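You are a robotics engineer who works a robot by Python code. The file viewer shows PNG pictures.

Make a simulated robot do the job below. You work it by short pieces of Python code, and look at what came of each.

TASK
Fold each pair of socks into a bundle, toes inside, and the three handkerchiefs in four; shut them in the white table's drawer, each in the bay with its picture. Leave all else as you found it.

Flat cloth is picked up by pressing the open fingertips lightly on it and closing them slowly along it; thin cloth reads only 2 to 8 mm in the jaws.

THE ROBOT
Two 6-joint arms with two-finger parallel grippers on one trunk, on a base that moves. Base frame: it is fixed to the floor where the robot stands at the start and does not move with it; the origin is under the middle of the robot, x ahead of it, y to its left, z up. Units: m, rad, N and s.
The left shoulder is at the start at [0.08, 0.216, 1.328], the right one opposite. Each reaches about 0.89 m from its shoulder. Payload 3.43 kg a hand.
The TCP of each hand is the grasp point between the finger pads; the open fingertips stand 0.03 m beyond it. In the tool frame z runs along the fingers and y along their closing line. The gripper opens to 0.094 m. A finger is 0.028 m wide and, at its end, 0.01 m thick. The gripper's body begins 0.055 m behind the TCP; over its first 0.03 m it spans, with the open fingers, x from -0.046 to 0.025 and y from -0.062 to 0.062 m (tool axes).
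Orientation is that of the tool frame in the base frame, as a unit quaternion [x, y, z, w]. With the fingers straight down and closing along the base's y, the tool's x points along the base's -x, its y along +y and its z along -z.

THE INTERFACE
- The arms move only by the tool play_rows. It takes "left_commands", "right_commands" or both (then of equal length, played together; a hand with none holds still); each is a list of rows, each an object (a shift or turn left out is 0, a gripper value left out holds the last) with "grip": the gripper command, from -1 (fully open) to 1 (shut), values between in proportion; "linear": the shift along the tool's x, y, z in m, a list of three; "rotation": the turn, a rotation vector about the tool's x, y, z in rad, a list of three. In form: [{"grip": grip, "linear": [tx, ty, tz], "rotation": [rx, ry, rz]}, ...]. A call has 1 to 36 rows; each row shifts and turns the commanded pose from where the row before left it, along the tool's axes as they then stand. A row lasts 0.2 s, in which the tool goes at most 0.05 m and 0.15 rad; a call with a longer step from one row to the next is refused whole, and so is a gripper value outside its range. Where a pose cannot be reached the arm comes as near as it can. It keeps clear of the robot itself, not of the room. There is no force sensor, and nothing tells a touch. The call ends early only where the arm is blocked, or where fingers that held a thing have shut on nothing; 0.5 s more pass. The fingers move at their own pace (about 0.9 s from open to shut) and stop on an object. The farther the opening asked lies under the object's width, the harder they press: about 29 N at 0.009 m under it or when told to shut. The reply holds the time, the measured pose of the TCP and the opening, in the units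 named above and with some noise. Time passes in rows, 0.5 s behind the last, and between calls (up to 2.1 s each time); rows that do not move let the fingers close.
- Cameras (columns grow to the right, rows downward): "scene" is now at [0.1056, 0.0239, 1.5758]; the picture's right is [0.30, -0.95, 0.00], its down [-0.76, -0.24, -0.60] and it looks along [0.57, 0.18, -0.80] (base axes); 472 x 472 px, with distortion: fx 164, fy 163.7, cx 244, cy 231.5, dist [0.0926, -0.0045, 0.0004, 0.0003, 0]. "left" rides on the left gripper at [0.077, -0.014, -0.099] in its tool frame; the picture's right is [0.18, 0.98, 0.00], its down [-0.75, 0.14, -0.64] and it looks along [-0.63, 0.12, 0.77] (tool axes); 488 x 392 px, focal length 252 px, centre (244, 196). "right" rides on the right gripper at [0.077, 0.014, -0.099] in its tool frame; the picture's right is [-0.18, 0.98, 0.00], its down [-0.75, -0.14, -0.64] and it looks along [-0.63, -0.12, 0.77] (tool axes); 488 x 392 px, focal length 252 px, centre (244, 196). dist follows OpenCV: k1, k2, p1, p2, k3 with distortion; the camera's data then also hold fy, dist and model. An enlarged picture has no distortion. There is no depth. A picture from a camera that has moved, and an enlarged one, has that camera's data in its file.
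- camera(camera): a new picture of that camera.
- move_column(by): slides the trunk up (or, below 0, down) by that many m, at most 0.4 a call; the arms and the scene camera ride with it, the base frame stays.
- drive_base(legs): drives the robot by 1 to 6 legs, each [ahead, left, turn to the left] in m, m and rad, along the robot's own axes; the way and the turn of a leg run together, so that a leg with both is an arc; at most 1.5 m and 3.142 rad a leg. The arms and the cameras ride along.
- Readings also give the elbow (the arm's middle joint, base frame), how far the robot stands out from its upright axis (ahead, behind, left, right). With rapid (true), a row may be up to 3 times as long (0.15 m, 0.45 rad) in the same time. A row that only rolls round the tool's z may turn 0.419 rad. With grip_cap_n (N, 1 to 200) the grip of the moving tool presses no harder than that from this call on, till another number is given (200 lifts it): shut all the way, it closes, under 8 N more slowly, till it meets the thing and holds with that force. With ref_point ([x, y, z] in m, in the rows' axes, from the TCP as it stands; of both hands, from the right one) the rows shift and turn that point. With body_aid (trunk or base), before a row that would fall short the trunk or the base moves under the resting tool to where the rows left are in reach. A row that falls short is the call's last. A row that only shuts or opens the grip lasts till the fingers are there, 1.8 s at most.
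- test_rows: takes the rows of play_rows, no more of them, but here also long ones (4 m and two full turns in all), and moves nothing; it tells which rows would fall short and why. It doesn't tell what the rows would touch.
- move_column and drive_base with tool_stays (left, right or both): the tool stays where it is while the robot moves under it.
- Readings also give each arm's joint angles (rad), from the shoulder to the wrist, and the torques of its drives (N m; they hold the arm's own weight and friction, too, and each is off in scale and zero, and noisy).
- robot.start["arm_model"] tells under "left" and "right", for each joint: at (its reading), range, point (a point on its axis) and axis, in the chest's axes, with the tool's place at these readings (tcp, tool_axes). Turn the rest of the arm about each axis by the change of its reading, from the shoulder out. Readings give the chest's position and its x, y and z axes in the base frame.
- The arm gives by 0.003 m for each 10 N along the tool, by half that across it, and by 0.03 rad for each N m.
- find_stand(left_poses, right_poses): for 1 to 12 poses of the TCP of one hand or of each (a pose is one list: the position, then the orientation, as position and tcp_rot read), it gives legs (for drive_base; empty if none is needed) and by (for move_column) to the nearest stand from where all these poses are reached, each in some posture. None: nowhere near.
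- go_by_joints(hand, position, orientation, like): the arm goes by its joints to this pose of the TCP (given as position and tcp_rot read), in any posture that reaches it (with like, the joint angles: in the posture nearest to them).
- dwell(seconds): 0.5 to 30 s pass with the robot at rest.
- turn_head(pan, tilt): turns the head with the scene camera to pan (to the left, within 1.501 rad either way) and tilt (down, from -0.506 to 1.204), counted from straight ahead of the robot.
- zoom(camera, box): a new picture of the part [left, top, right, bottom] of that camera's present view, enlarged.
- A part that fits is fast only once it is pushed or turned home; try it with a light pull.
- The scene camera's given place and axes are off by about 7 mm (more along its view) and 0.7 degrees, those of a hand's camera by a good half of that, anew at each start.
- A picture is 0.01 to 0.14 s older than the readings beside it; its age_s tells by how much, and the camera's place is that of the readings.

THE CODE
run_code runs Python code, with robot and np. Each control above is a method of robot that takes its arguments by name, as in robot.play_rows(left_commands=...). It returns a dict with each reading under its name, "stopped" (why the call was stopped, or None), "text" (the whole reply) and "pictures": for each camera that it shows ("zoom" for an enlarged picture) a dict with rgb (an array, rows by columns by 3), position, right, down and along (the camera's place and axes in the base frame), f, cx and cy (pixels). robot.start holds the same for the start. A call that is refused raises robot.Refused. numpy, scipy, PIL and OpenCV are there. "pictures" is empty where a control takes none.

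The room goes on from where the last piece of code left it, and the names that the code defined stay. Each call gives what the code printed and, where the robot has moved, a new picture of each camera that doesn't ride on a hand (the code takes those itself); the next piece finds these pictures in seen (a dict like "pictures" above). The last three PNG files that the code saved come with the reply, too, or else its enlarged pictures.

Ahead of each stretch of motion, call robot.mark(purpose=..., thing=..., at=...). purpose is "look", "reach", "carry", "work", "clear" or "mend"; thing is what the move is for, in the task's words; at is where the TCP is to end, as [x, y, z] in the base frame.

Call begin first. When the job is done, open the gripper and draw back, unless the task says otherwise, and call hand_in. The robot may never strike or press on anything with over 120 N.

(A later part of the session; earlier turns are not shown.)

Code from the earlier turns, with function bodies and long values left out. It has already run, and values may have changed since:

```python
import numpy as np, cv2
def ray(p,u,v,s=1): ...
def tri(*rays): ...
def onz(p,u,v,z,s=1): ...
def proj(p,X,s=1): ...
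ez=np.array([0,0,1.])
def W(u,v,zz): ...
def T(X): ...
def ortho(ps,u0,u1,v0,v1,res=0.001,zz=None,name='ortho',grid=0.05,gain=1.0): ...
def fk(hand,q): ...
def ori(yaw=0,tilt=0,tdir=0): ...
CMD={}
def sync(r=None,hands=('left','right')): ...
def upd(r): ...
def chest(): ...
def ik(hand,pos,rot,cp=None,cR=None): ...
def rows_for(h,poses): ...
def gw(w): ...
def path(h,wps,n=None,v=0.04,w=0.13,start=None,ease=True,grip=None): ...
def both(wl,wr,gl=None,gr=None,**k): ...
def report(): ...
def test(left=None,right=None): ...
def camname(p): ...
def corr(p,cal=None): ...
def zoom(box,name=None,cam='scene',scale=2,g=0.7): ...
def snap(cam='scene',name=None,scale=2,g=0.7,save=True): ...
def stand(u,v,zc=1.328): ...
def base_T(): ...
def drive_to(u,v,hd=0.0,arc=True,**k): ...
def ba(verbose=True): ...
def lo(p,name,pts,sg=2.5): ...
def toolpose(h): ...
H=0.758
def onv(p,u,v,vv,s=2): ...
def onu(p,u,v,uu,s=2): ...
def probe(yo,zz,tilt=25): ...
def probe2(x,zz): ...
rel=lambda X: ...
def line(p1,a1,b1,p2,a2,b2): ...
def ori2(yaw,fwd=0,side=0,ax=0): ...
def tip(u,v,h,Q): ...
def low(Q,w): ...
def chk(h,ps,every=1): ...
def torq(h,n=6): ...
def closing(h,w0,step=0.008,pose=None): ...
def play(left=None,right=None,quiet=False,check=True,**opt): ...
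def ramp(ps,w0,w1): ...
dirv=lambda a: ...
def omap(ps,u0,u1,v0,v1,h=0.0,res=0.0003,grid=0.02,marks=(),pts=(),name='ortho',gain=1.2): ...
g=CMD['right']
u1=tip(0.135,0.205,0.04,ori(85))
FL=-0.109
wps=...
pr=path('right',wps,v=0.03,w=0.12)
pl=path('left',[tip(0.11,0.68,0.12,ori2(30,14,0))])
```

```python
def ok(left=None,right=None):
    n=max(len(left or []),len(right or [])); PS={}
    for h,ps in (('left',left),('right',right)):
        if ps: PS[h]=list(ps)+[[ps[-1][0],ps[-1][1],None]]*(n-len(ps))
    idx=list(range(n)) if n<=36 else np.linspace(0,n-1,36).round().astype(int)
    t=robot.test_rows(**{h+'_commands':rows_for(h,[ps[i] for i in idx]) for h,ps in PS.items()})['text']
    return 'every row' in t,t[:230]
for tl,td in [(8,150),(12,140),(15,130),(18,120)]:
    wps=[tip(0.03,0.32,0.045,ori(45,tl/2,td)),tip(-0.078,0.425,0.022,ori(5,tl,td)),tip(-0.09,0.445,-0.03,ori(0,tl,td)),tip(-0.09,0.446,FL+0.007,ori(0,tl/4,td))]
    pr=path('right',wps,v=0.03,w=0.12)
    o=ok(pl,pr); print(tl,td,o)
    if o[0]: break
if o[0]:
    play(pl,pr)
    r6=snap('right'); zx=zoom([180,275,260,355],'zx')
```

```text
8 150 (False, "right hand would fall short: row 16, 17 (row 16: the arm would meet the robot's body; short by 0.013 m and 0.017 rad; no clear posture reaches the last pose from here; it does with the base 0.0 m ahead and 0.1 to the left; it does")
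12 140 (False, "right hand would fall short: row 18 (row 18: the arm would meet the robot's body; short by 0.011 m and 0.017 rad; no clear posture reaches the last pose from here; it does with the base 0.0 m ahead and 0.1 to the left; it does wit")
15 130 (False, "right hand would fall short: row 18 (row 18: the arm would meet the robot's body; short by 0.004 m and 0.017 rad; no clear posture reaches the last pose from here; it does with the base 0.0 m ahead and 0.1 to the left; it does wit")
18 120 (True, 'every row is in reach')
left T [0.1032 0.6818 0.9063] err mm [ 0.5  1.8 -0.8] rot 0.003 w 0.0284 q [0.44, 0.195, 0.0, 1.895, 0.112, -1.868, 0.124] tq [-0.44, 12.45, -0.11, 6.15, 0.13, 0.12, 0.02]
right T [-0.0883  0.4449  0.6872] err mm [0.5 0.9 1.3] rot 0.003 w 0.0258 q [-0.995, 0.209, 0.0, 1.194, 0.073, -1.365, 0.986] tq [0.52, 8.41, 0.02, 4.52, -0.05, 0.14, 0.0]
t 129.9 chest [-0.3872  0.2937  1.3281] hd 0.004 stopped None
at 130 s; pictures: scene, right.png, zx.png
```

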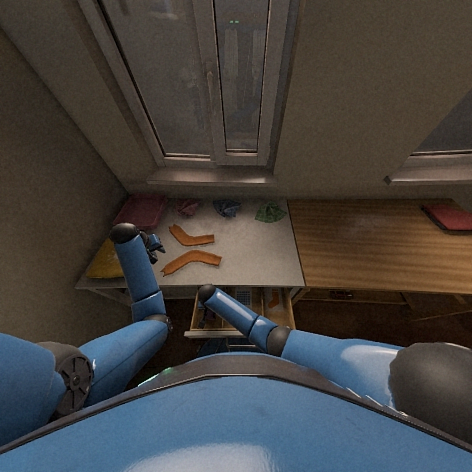

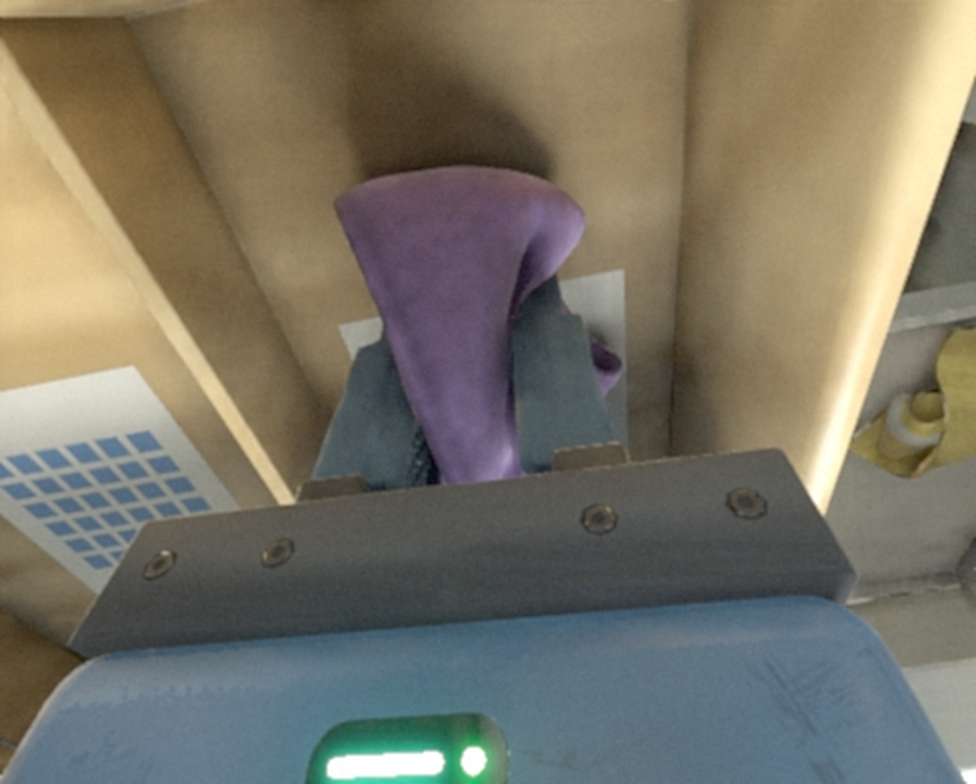

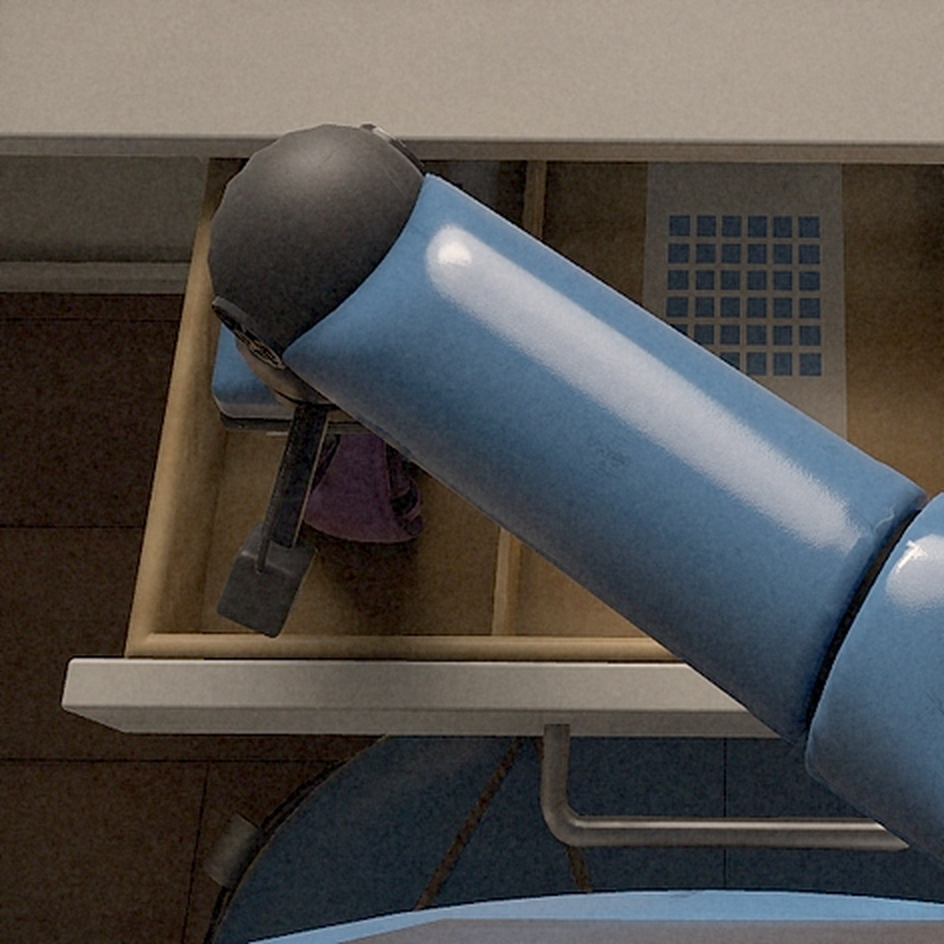

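```python
a=CMD['right']
e=tip(0.08,0.05,0.12,ori2(0,16,0))
pr=[[a[0],a[1],gw(0.076)]]+path('right',[tip(-0.09,0.448,-0.06,ori(0,12,120)),tip(-0.088,0.447,-0.02,ori(0,18,120)),tip(-0.06,0.40,0.035,ori(0,16,110)),e])
robot.mark(purpose='clear',thing="purple sock bundle",at=list(e[0]))
play(right=pr)
zx=zoom([190,280,240,330],'zx'); zu=zoom([150,200,235,285],'zu')
m=omap([zu],0.0,0.42,0.36,0.80,h=0.008,res=0.0005)
```

```text
left T [0.1035 0.6817 0.9063] err mm [ 0.8  1.7 -0.8] rot 0.003 w 0.0284 q [0.442, 0.195, 0.0, 1.895, 0.112, -1.868, 0.124] tq [-0.91, 12.14, -0.11, 6.34, 0.01, 0.21, 0.07]
right T [0.0724 0.0494 0.9063] err mm [ 0.7 -0.6 -0.5] rot 0.007 w 0.0758 q [0.098, -0.003, 0.0, 2.138, 0.031, -1.859, -0.079] tq [0.1, 5.81, -0.2, 5.26, -0.06, 0.55, -0.05]
t 134.1 chest [-0.3868  0.2936  1.328 ] hd 0.004 stopped None
at 134 s; pictures: scene, zx.png, zu.png, ortho.png
```

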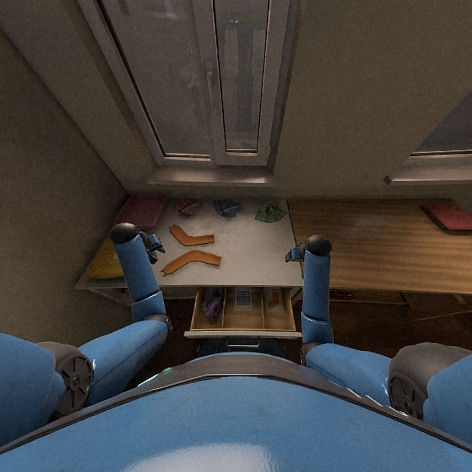

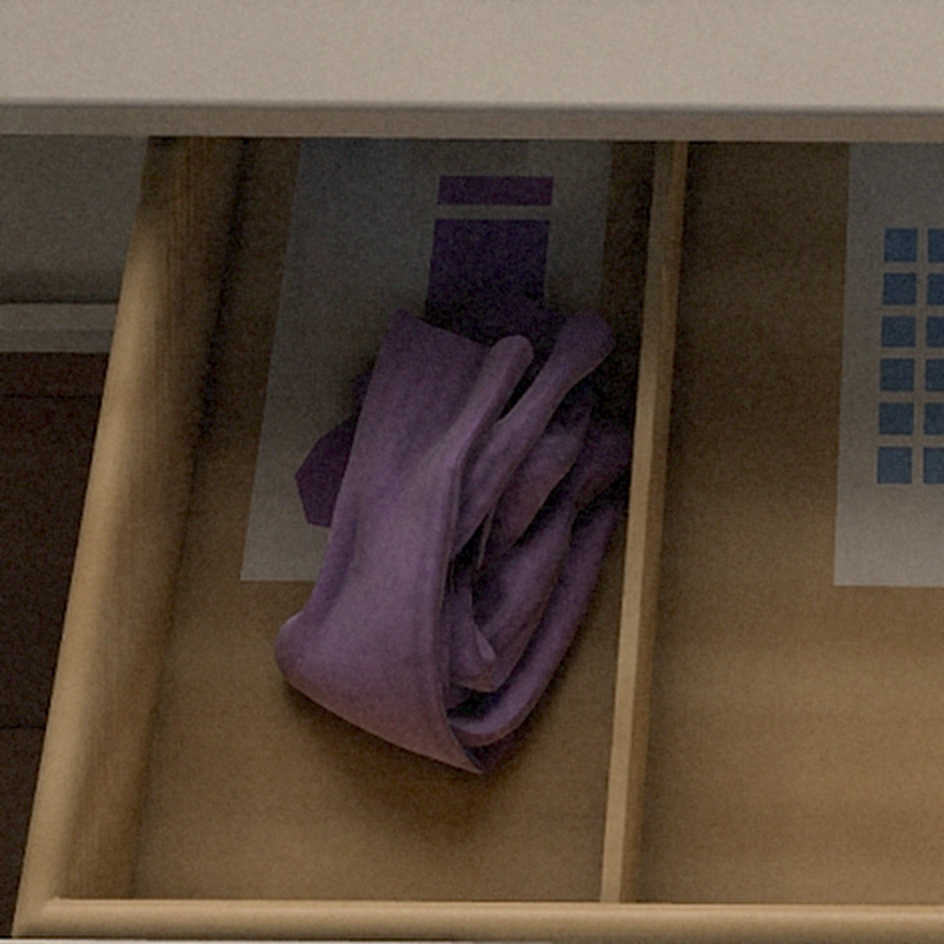

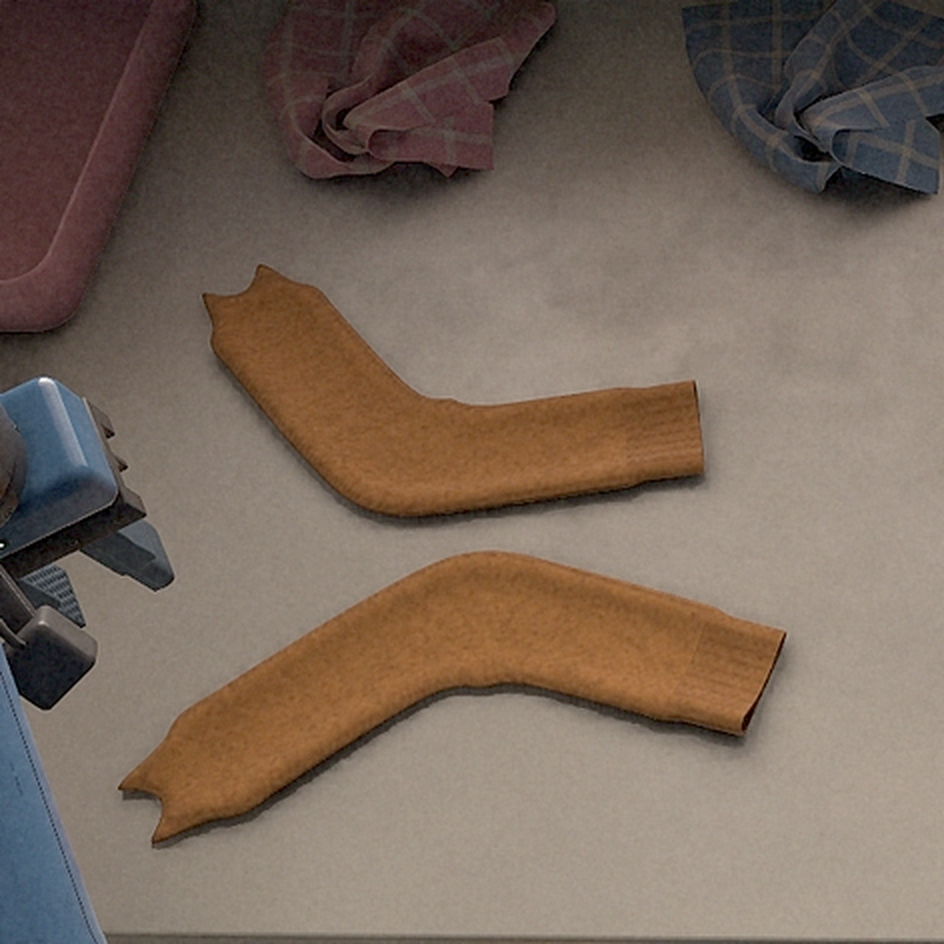

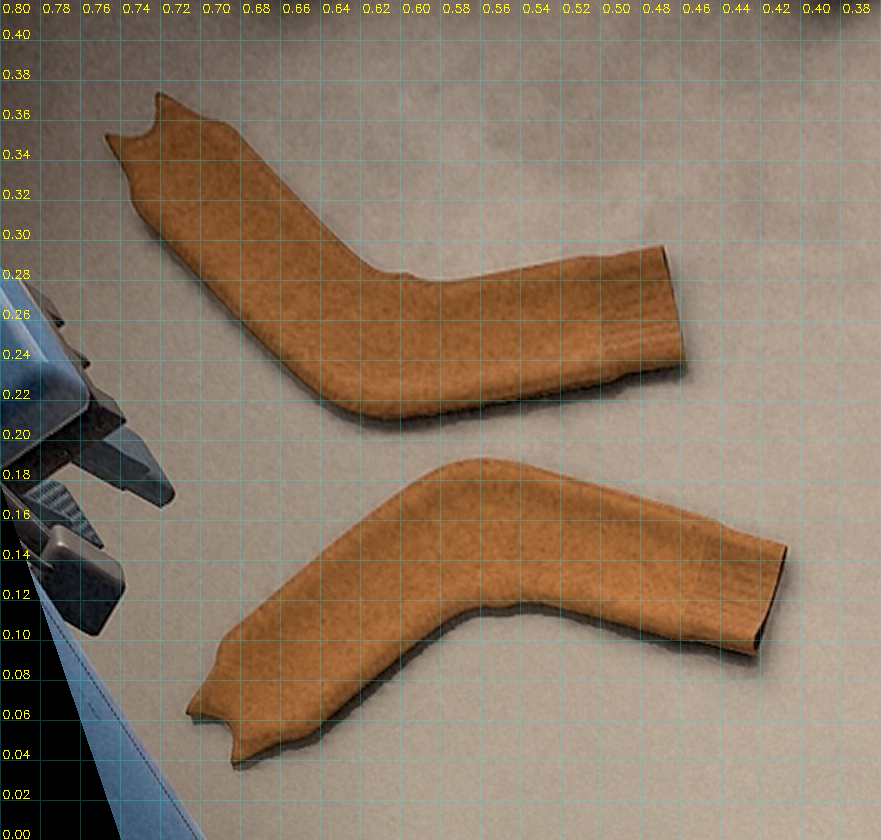

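```python
Qg=ori(10); G=tip(0.2645,0.4785,0.0035,Qg)
print(ik('left',*G))
cp,cR=chest()
def chk2(h,ps,dz):
    for i,x in enumerate(ps):
        s=ik(h,x[0],x[1],cp+dz*ez,cR); print(i,T(x[0]).round(3),s['q'][[0,1,3,4,5,6]].round(2),round(s['d'],3),'el',T(s['elbow']).round(2))
wps=[tip(0.26,0.52,0.20,ori2(-20,8,0)),tip(0.2,0.62,0.29,ori2(-90,12,12,30)),tip(0.10,0.68,0.305,ori2(-135,14,20,45)),tip(0.085,0.655,0.24,ori2(-135,12,20,45)),tip(0.125,0.60,0.19,ori2(-140,10,20,40)),tip(0.168,0.545,0.125,ori2(-160,4,20,20)),tip(0.15,0.49,0.07,ori2(-180,0,20,0)),tip(0.129,0.447,0.018,ori2(-188,0,20,-8))]
for dz in (0.12,0.17): print(dz); chk2('left',wps,dz)
```

```text
{'q': array([-0.0585,  0.7071,  0.    ,  0.7273,  0.0001, -1.4341,  0.2287]), 'd': np.float64(0.6620435661503015), 'elbow': array([0.5883, 0.6322, 1.0764])}
0.12
0 [0.256 0.52  0.988] [ 0.02  0.54  1.26  0.   -1.66 -0.37] 0.594 el [-0.09  0.51  1.16]
1 [0.198 0.612 1.077] [ 0.09  0.48  1.63 -0.3  -1.98 -1.82] 0.522 el [-0.11  0.53  1.14]
2 [0.102 0.668 1.09 ] [ 0.17  0.33  1.88 -0.51 -2.14 -2.87] 0.462 el [-0.16  0.54  1.12]
3 [0.088 0.643 1.026] [ 0.13  0.23  1.81 -0.45 -2.04 -2.73] 0.479 el [-0.19  0.53  1.1 ]
4 [0.128 0.589 0.976] [ 0.    0.29  1.57 -0.4  -1.92 -2.61] 0.533 el [-0.17  0.51  1.11]
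5 [0.17  0.535 0.911] [-0.1   0.39  1.23 -0.35 -1.7  -2.74] 0.599 el [-0.14  0.49  1.13]
6 [0.15  0.48  0.856] [-0.22  0.34  1.12 -0.34 -1.54 -2.9 ] 0.615 el [-0.15  0.48  1.12]
7 [0.128 0.437 0.804] [-0.33  0.33  0.97 -0.35 -1.38 -2.88] 0.636 el [-0.16  0.46  1.12]
0.17
0 [0.256 0.52  0.988] [ 0.02  0.53  1.11  0.   -1.5  -0.37] 0.617 el [-0.09  0.51  1.2 ]
1 [0.198 0.612 1.077] [ 0.09  0.43  1.54 -0.29 -1.85 -1.78] 0.54 el [-0.12  0.53  1.18]
2 [0.102 0.668 1.09 ] [ 0.17  0.27  1.8  -0.47 -2.01 -2.79] 0.483 el [-0.18  0.53  1.16]
3 [0.088 0.643 1.026] [ 0.13  0.19  1.7  -0.43 -1.9  -2.67] 0.505 el [-0.2   0.52  1.15]
4 [0.128 0.589 0.976] [ 0.    0.27  1.44 -0.39 -1.78 -2.55] 0.561 el [-0.18  0.51  1.16]
5 [0.17  0.535 0.911] [-0.1   0.41  1.03 -0.35 -1.53 -2.68] 0.629 el [-0.13  0.49  1.18]
6 [0.15  0.48  0.856] [-0.22  0.4   0.86 -0.35 -1.36 -2.84] 0.649 el [-0.14  0.47  1.18]
7 [0.128 0.437 0.804] [-0.33  0.46  0.58 -0.38 -1.14 -2.78] 0.673 el [-0.12  0.45  1.19]
at 134 s; pictures: none, as the robot has not moved
```

```python
Qg=ori(-170); G=tip(0.2645,0.4785,0.0035,Qg)
wps=[G,tip(0.262,0.50,0.06,ori2(-165,4,0)),tip(0.26,0.57,0.17,ori2(-125,14,10)),tip(0.21,0.66,0.27,ori2(-50,20,28)),tip(0.11,0.67,0.305,ori(25,47,72)),tip(0.10,0.65,0.26,ori(28,42,74)),tip(0.105,0.625,0.225,ori(32,38,78)),tip(0.13,0.59,0.185,ori(32,32,80)),tip(0.168,0.545,0.125,ori(18,22,85)),tip(0.15,0.49,0.07,ori(-5,20,80)),tip(0.129,0.447,0.018,ori(-16,20,74))]
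chk2('left',wps,0)
```

```text
0 [0.264 0.478 0.792] [-0.06  0.71  0.73  0.   -1.43 -2.91] 0.662 el [-0.04  0.5   1.08]
1 [0.26  0.5   0.848] [-0.02  0.6   1.1  -0.   -1.63 -2.86] 0.618 el [-0.07  0.51  1.05]
2 [0.253 0.565 0.957] [ 0.04  0.53  1.54 -0.16 -1.81 -2.3 ] 0.541 el [-0.09  0.52  1.03]
3 [0.2   0.647 1.053] [ 0.1   0.46  1.92 -0.44 -1.91 -1.31] 0.452 el [-0.12  0.53  1.02]
4 [0.103 0.649 1.083] [-0.01  0.3   2.19 -0.87 -1.99 -0.14] 0.379 el [-0.16  0.51  0.99]
5 [0.094 0.631 1.04 ] [-0.03  0.24  2.16 -0.8  -2.02  0.02] 0.389 el [-0.19  0.51  0.98]
6 [0.101 0.607 1.007] [-0.07  0.24  2.06 -0.76 -2.05  0.18] 0.415 el [-0.19  0.5   0.98]
7 [0.127 0.574 0.968] [-0.11  0.28  1.9  -0.64 -2.04  0.32] 0.458 el [-0.17  0.5   0.99]
8 [0.167 0.534 0.911] [-0.12  0.37  1.62 -0.42 -1.97  0.26] 0.523 el [-0.14  0.49  1.  ]
9 [0.148 0.48  0.856] [-0.22  0.29  1.57 -0.36 -1.86  0.02] 0.533 el [-0.17  0.48  0.99]
10 [0.126 0.437 0.804] [-0.33  0.23  1.5  -0.35 -1.73 -0.01] 0.549 el [-0.2   0.47  0.98]
at 134 s; pictures: none, as the robot has not moved
```

```python
hov=(G[0]+0.03*ez,Qg)
pl=path('left',[tip(0.19,0.58,0.08,ori2(-70,7,0)),hov],grip=gw(0.036),w=0.145)+path('left',[G],start=hov,v=0.012)
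robot.mark(purpose='reach',thing="orange sock",at=list(G[0]))
play(pl)
l6=snap('left','left0')
play([[G[0],G[1],gw(0.02)],[G[0],G[1],1.0]])
zw=zoom([130,60,370,253],'zw',cam='left')
```

```text
left T [0.2655 0.4801 0.7922] err mm [1.  1.6 0.7] rot 0.005 w 0.0364 q [-0.056, 0.714, 0.0, 0.716, 0.0, -1.428, -2.911] tq [-1.08, 18.68, -0.08, 5.4, -0.08, 0.06, 0.07]
right T [0.072  0.0495 0.9065] err mm [ 0.2 -0.5 -0.3] rot 0.004 w 0.0758 q [0.094, -0.005, 0.0, 2.138, 0.028, -1.855, -0.077] tq [-0.11, 6.44, -0.08, 4.91, 0.04, 0.47, 0.02]
t 140.5 chest [-0.3878  0.2935  1.3281] hd 0.004 stopped None
left T [0.2658 0.4802 0.7922] err mm [1.3 1.7 0.7] rot 0.005 w 0.004 q [-0.056, 0.714, 0.0, 0.714, 0.0, -1.429, -2.913] tq [-1.07, 18.62, -0.09, 5.29, 0.05, -0.04, 0.07]
right T [0.0722 0.0496 0.9064] err mm [ 0.5 -0.4 -0.4] rot 0.005 w 0.0758 q [0.094, -0.005, 0.0, 2.138, 0.028, -1.857, -0.077] tq [-0.13, 6.58, -0.18, 5.09, -0.03, 0.43, 0.04]
t 146.6 chest [-0.3873  0.2936  1.328 ] hd 0.004 stopped None
at 147 s; pictures: scene, left0.png, zw.png
```

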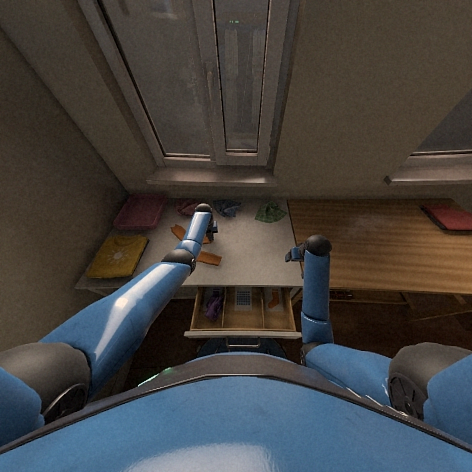

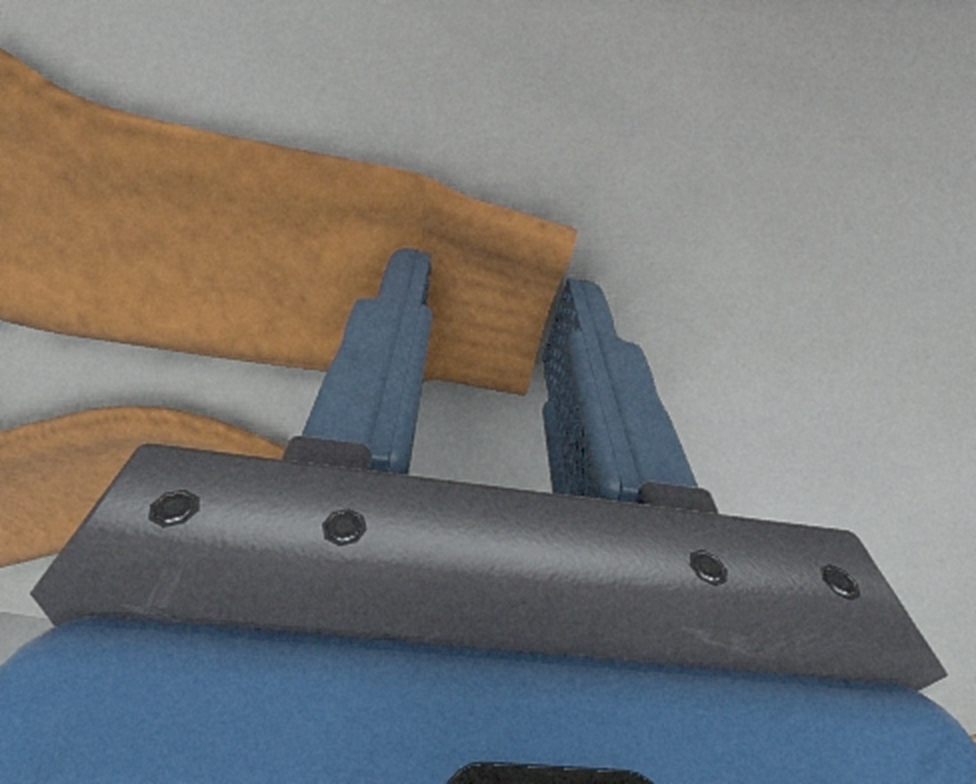

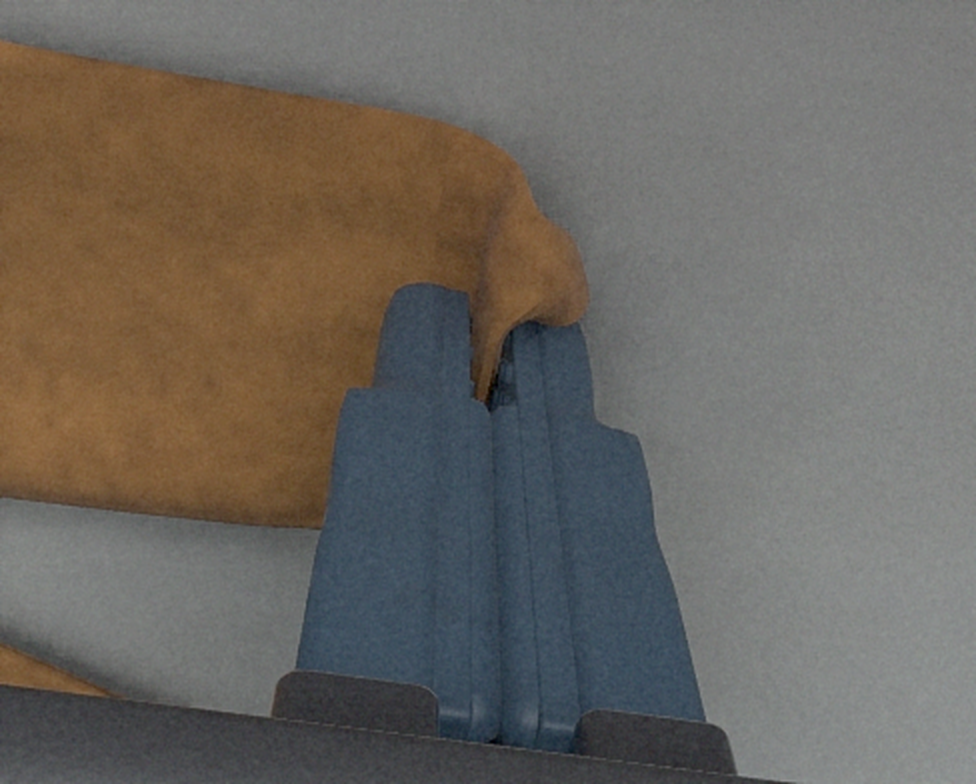

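```python
wps=[tip(0.264,0.50,0.06,ori2(-165,4,0)),tip(0.268,0.57,0.17,ori2(-125,14,10)),tip(0.225,0.66,0.275,ori2(-50,21,28)),tip(0.12,0.67,0.305,ori(25,47,70))]
robot.mark(purpose='carry',thing="orange sock",at=list(wps[-1][0]))
play(path('left',wps,v=0.035,w=0.135))
```

```text
left T [0.1133 0.6517 1.0819] err mm [ 0.8  2.3 -1.6] rot 0.005 w 0.0038 q [-0.002, 0.309, 0.0, 2.169, -0.841, -1.963, -0.115] tq [-0.41, 13.11, 0.0, 4.82, -0.51, 0.65, 0.02]
right T [0.0724 0.0497 0.9062] err mm [ 0.7 -0.3 -0.6] rot 0.005 w 0.0758 q [0.094, -0.005, 0.0, 2.138, 0.028, -1.857, -0.077] tq [-0.13, 6.3, 0.1, 5.25, -0.03, 0.44, 0.04]
t 152.6 chest [-0.3869  0.2936  1.328 ] hd 0.004 stopped None
at 153 s; pictures: scene
```

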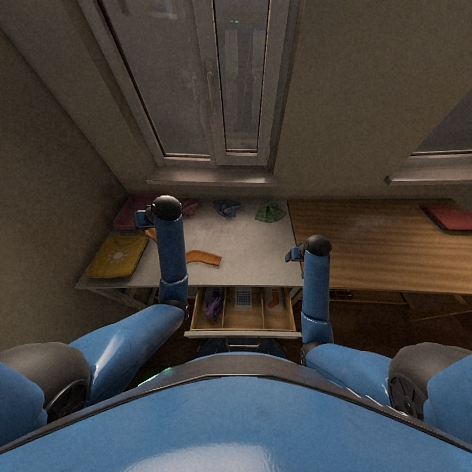

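```python
zx=zoom([120,190,220,290],'zx'); l6=snap('left')
```

```text
at 154 s; pictures: zx.png, left.png
```

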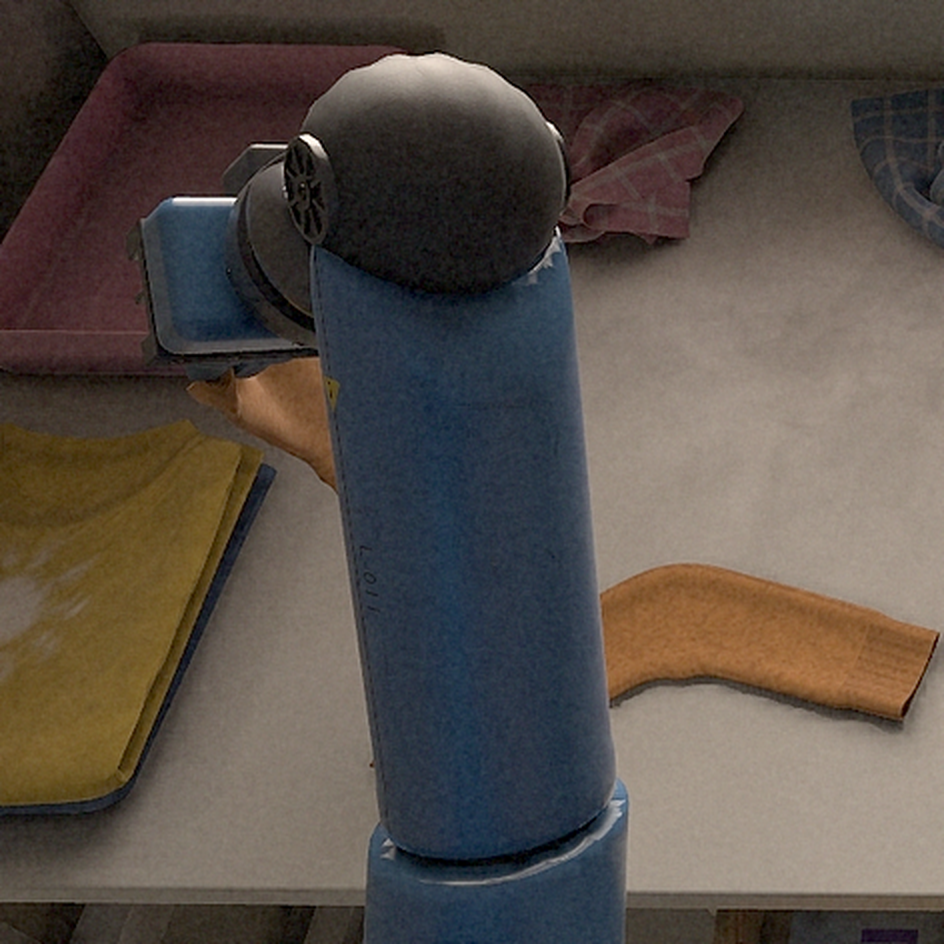

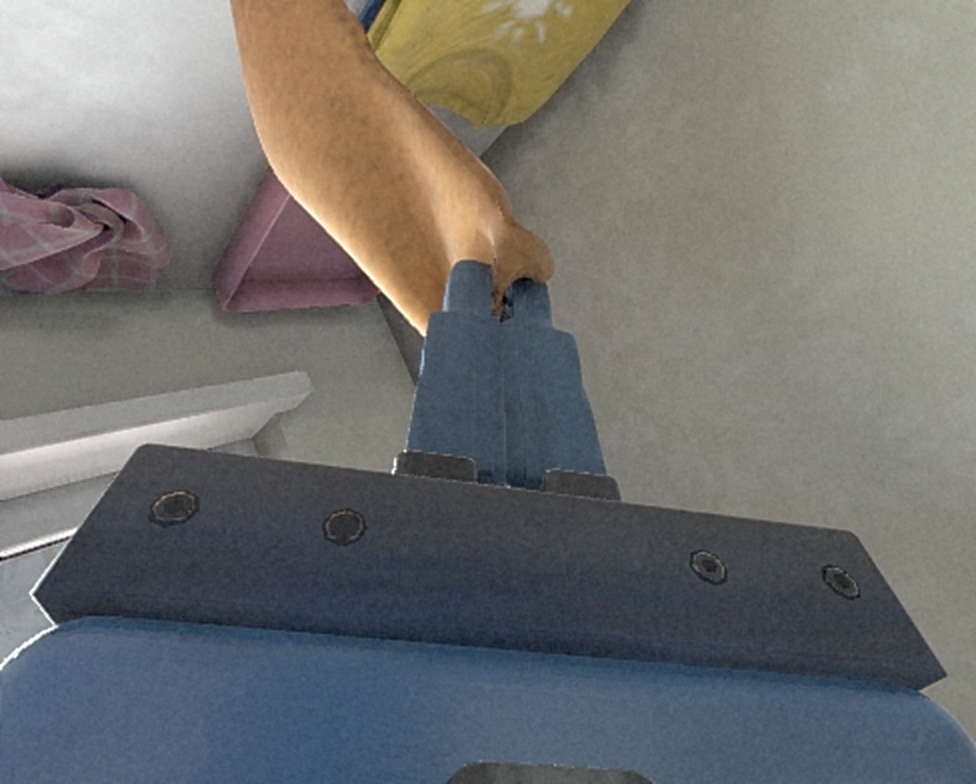

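```python
e=tip(0.12,0.27,0.11,ori(95,48,95))
robot.mark(purpose='look',thing="orange sock",at=list(e[0]))
play(right=path('right',[e],grip=-1))
r6=snap('right'); zy=zoom([170,110,320,230],'zy',cam='right')
```

```text
left T [0.1135 0.6517 1.082 ] err mm [ 1.   2.3 -1.5] rot 0.007 w 0.0038 q [-0.002, 0.311, 0.0, 2.169, -0.84, -1.963, -0.117] tq [-0.77, 12.86, -0.07, 5.01, -0.58, 0.6, 0.06]
right T [0.1225 0.2481 0.888 ] err mm [ 0.5  0.3 -0.1] rot 0.010 w 0.0938 q [-0.033, 0.25, 0.0, 1.557, 0.866, -1.765, -1.426] tq [0.31, 10.54, 0.14, 5.73, 0.83, 0.38, 0.13]
t 157.9 chest [-0.3869  0.2936  1.328 ] hd 0.004 stopped None
at 158 s; pictures: scene, right.png, zy.png
```

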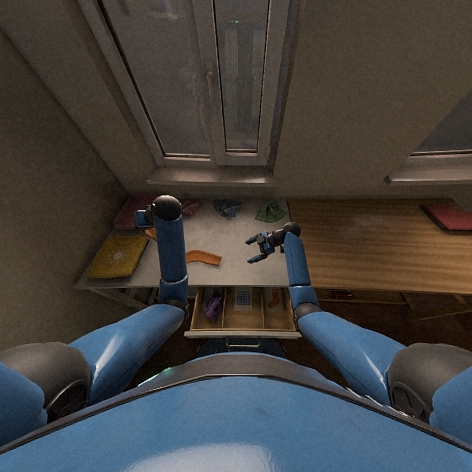

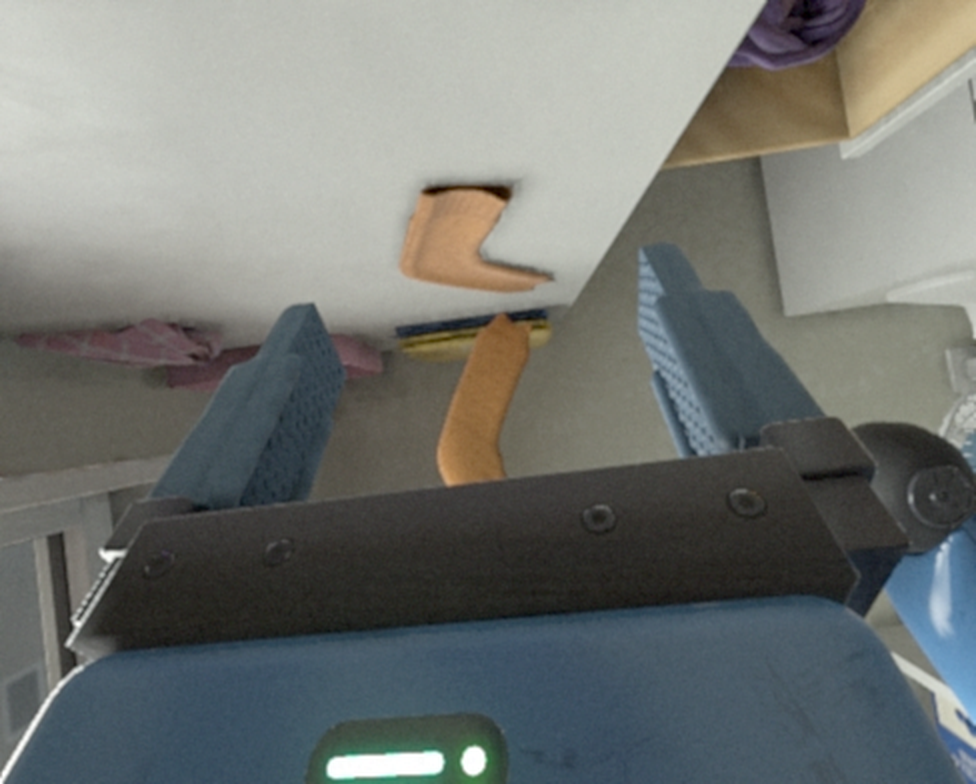

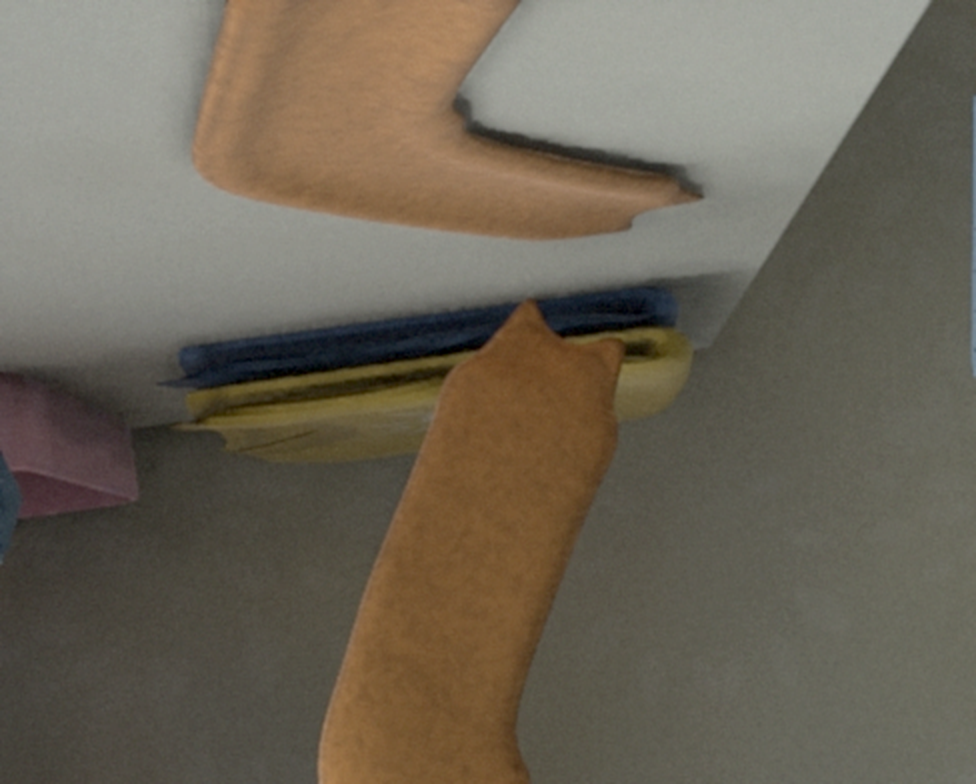

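```python
for vv in (0.65,0.68,0.71):
    print(vv,onv(zy,528,299,vv)-[0,0,H],onv(zy,622,342,vv)-[0,0,H],'edges',onv(zy,400,500,vv)-[0,0,H],onv(zy,587,510,vv)-[0,0,H],'heel',onv(r6,437,455,vv)-[0,0,H],onv(r6,500,440,vv)-[0,0,H])
l6=snap('left',save=False)
# inner edge of the sock in the left camera against the right camera's inner edge
for q in [(372,50),(440,125),(345,0)]:
    best=min([tri(ray(l6,*q,2),ray(r6,*w,2))+(w,) for w in [(500,440),(502,460),(505,478),(504,420),(510,398),(518,378),(527,357)]],key=lambda x:x[1][0]); print(q,T(best[0])-[0,0,H],best[1][0],best[2])
for q in [(268,160),(250,100),(232,10),(300,205)]:
    best=min([tri(ray(l6,*q,2),ray(r6,*w,2))+(w,) for w in [(437,455),(440,475),(441,430),(447,410),(455,390),(464,368),(473,348)]],key=lambda x:x[1][0]); print(q,T(best[0])-[0,0,H],best[1][0],best[2])
```

```text
0.65 [0.1021 0.65   0.0374] [0.0739 0.65   0.0556] edges [0.1523 0.65   0.0965] [0.0927 0.65   0.1081] heel [0.1913 0.65   0.1778] [0.1235 0.65   0.1711]
0.68 [0.1014 0.68   0.0317] [0.0716 0.68   0.0509] edges [0.1544 0.68   0.0941] [0.0914 0.68   0.1064] heel [0.1957 0.68   0.18  ] [0.124  0.68   0.1729]
0.71 [0.1007 0.71   0.026 ] [0.0692 0.71   0.0462] edges [0.1565 0.71   0.0917] [0.0901 0.71   0.1047] heel [0.2    0.71   0.1822] [0.1244 0.71   0.1748]
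(372, 50) [0.1268 0.6851 0.1968] 0.0022617271642675386 (502, 460)
(440, 125) [0.1275 0.7053 0.2206] 0.0034449242754091766 (505, 478)
(345, 0) [0.1225 0.672  0.1932] 0.0023717551595605953 (502, 460)
(268, 160) [0.1981 0.6799 0.1822] 0.003228179347350264 (437, 455)
(250, 100) [0.1911 0.6793 0.1558] 0.00448939476773221 (441, 430)
(232, 10) [0.1771 0.6749 0.1319] 0.0003014920525126034 (447, 410)
(300, 205) [0.1981 0.6858 0.205 ] 0.0027317446934477783 (440, 475)
at 158 s; pictures: none, as the robot has not moved
```

```python
wps=[tip(0.084,0.697,0.284,ori(32,48,72)),tip(0.094,0.655,0.25,ori(32,46,70)),tip(0.116,0.60,0.20,ori(30,38,68)),tip(0.148,0.545,0.135,ori(20,28,72))]
chk2('left',wps,0)
robot.mark(purpose='carry',thing="orange sock",at=list(tip(0.129,0.447,0.018,ori(-16,20,74))[0]))
play(path('left',wps,v=0.02,w=0.08))
zx=zoom([140,205,230,295],'zx'); zy=zoom([170,70,320,230],'zy',cam='right'); l6=snap('left')
```

```text
0 [0.077 0.676 1.062] [ 0.06  0.19  2.25 -0.82 -1.91 -0.01] 0.362 el [-0.2   0.52  0.98]
1 [0.087 0.635 1.029] [-0.04  0.15  2.19 -0.81 -1.91  0.14] 0.378 el [-0.22  0.51  0.98]
2 [0.109 0.583 0.982] [-0.12  0.17  2.06 -0.69 -1.93  0.29] 0.415 el [-0.21  0.5   0.98]
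3 [0.144 0.532 0.919] [-0.17  0.26  1.79 -0.52 -1.92  0.3 ] 0.484 el [-0.18  0.49  0.99]
left T [0.1444 0.5326 0.9184] err mm [ 0.7  1.  -1.1] rot 0.010 w 0.0038 q [-0.166, 0.264, 0.0, 1.782, -0.518, -1.923, 0.304] tq [-0.45, 12.85, -0.13, 6.58, -0.46, 0.22, 0.02]
right T [0.1226 0.248  0.8885] err mm [0.6 0.2 0.4] rot 0.008 w 0.0938 q [-0.033, 0.25, 0.0, 1.559, 0.866, -1.766, -1.422] tq [-0.3, 10.66, -0.27, 5.31, 0.89, 0.25, 0.0]
t 161.4 chest [-0.3869  0.2937  1.328 ] hd 0.004 stopped None
at 161 s; pictures: scene, zx.png, zy.png, left.png
```

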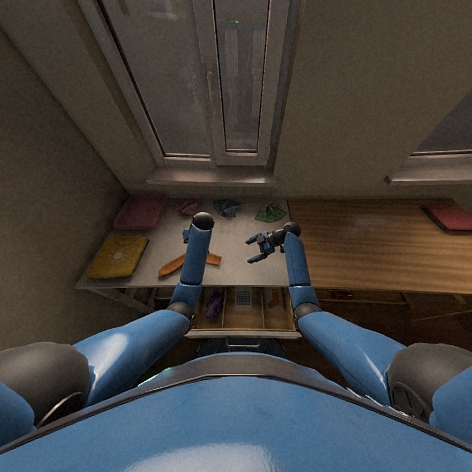

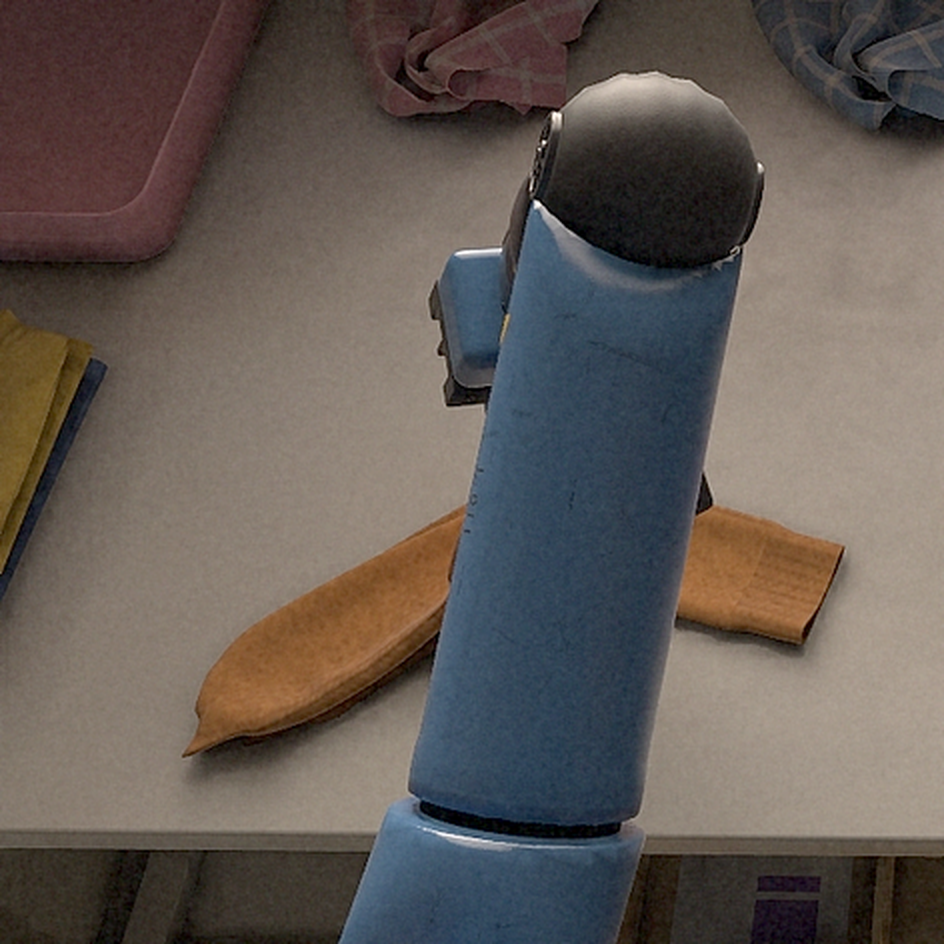

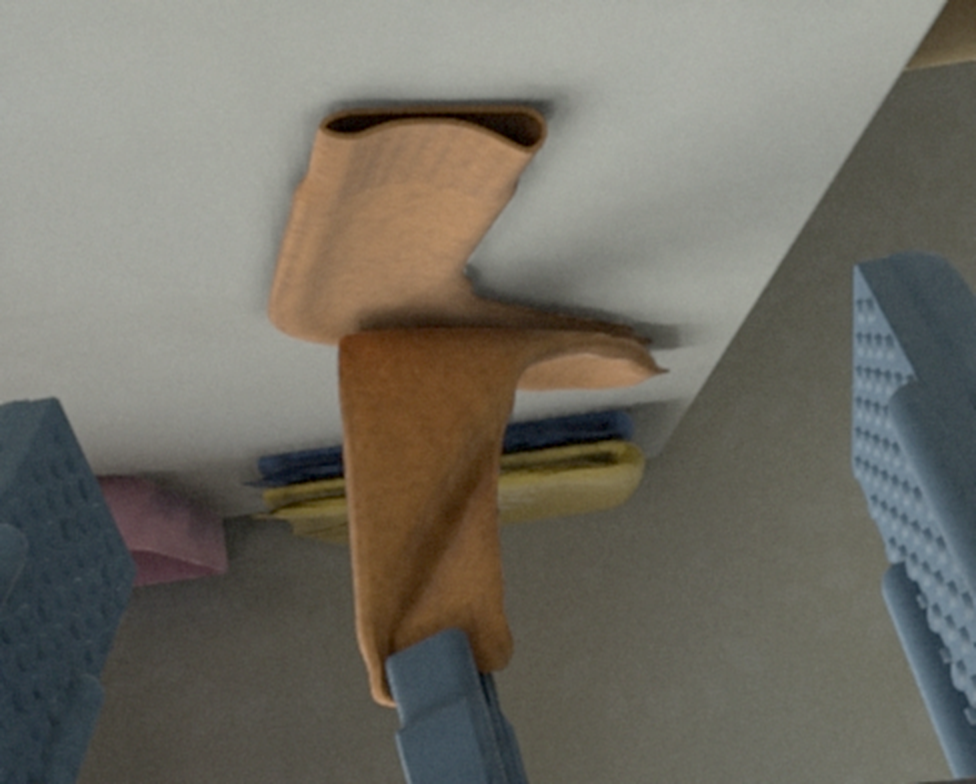

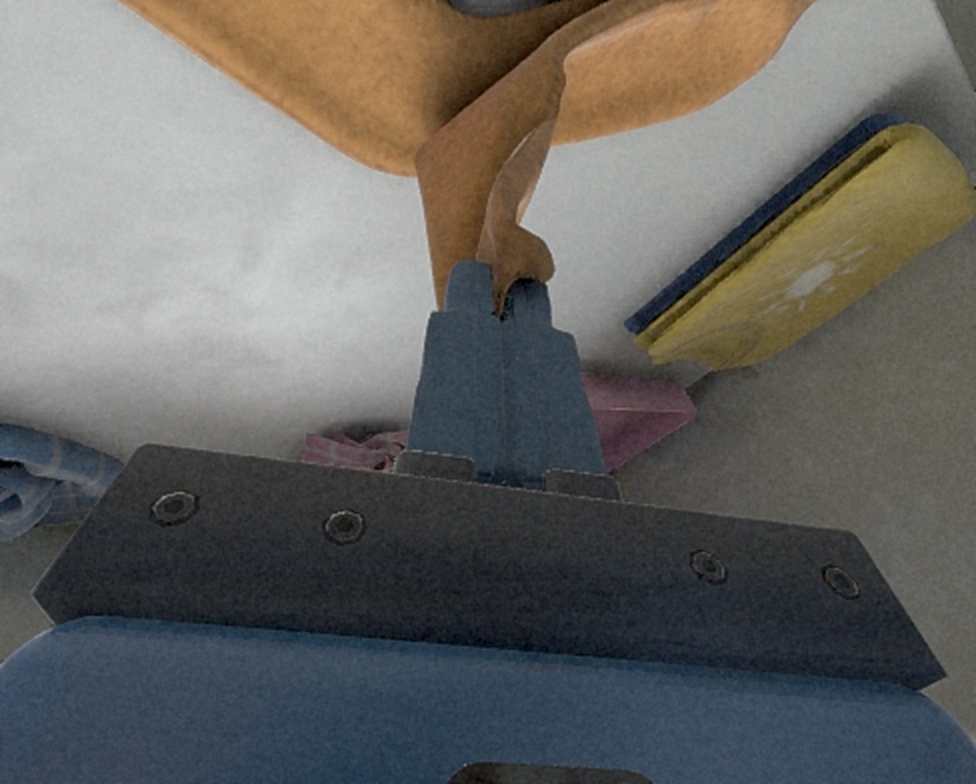

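```python
wps=[tip(0.152,0.50,0.085,ori(2,22,76)),tip(0.132,0.452,0.019,ori(-16,18,74))]
pl=path('left',wps,v=0.016,w=0.07)
e=tip(0.14,0.08,0.12,ori2(20,16,8))
pr=path('right',[e],grip=gw(0.05))
play(pl,pr)
l6=snap('left'); zx=zoom([140,205,230,295],'zx')
```

```text
left T [0.1305 0.4447 0.8049] err mm [ 1.1  1.6 -0.6] rot 0.007 w 0.0038 q [-0.293, 0.232, 0.0, 1.506, -0.314, -1.73, -0.038] tq [-0.56, 12.92, -0.04, 6.8, -0.32, -0.03, 0.05]
right T [0.132  0.0758 0.9062] err mm [ 0.3 -0.1 -0.4] rot 0.008 w 0.0496 q [0.086, 0.143, 0.0, 1.95, 0.168, -1.817, -0.347] tq [-0.21, 9.38, -0.21, 5.13, 0.06, 0.35, 0.0]
t 164.1 chest [-0.3868  0.2937  1.328 ] hd 0.004 stopped None
at 164 s; pictures: scene, left.png, zx.png
```

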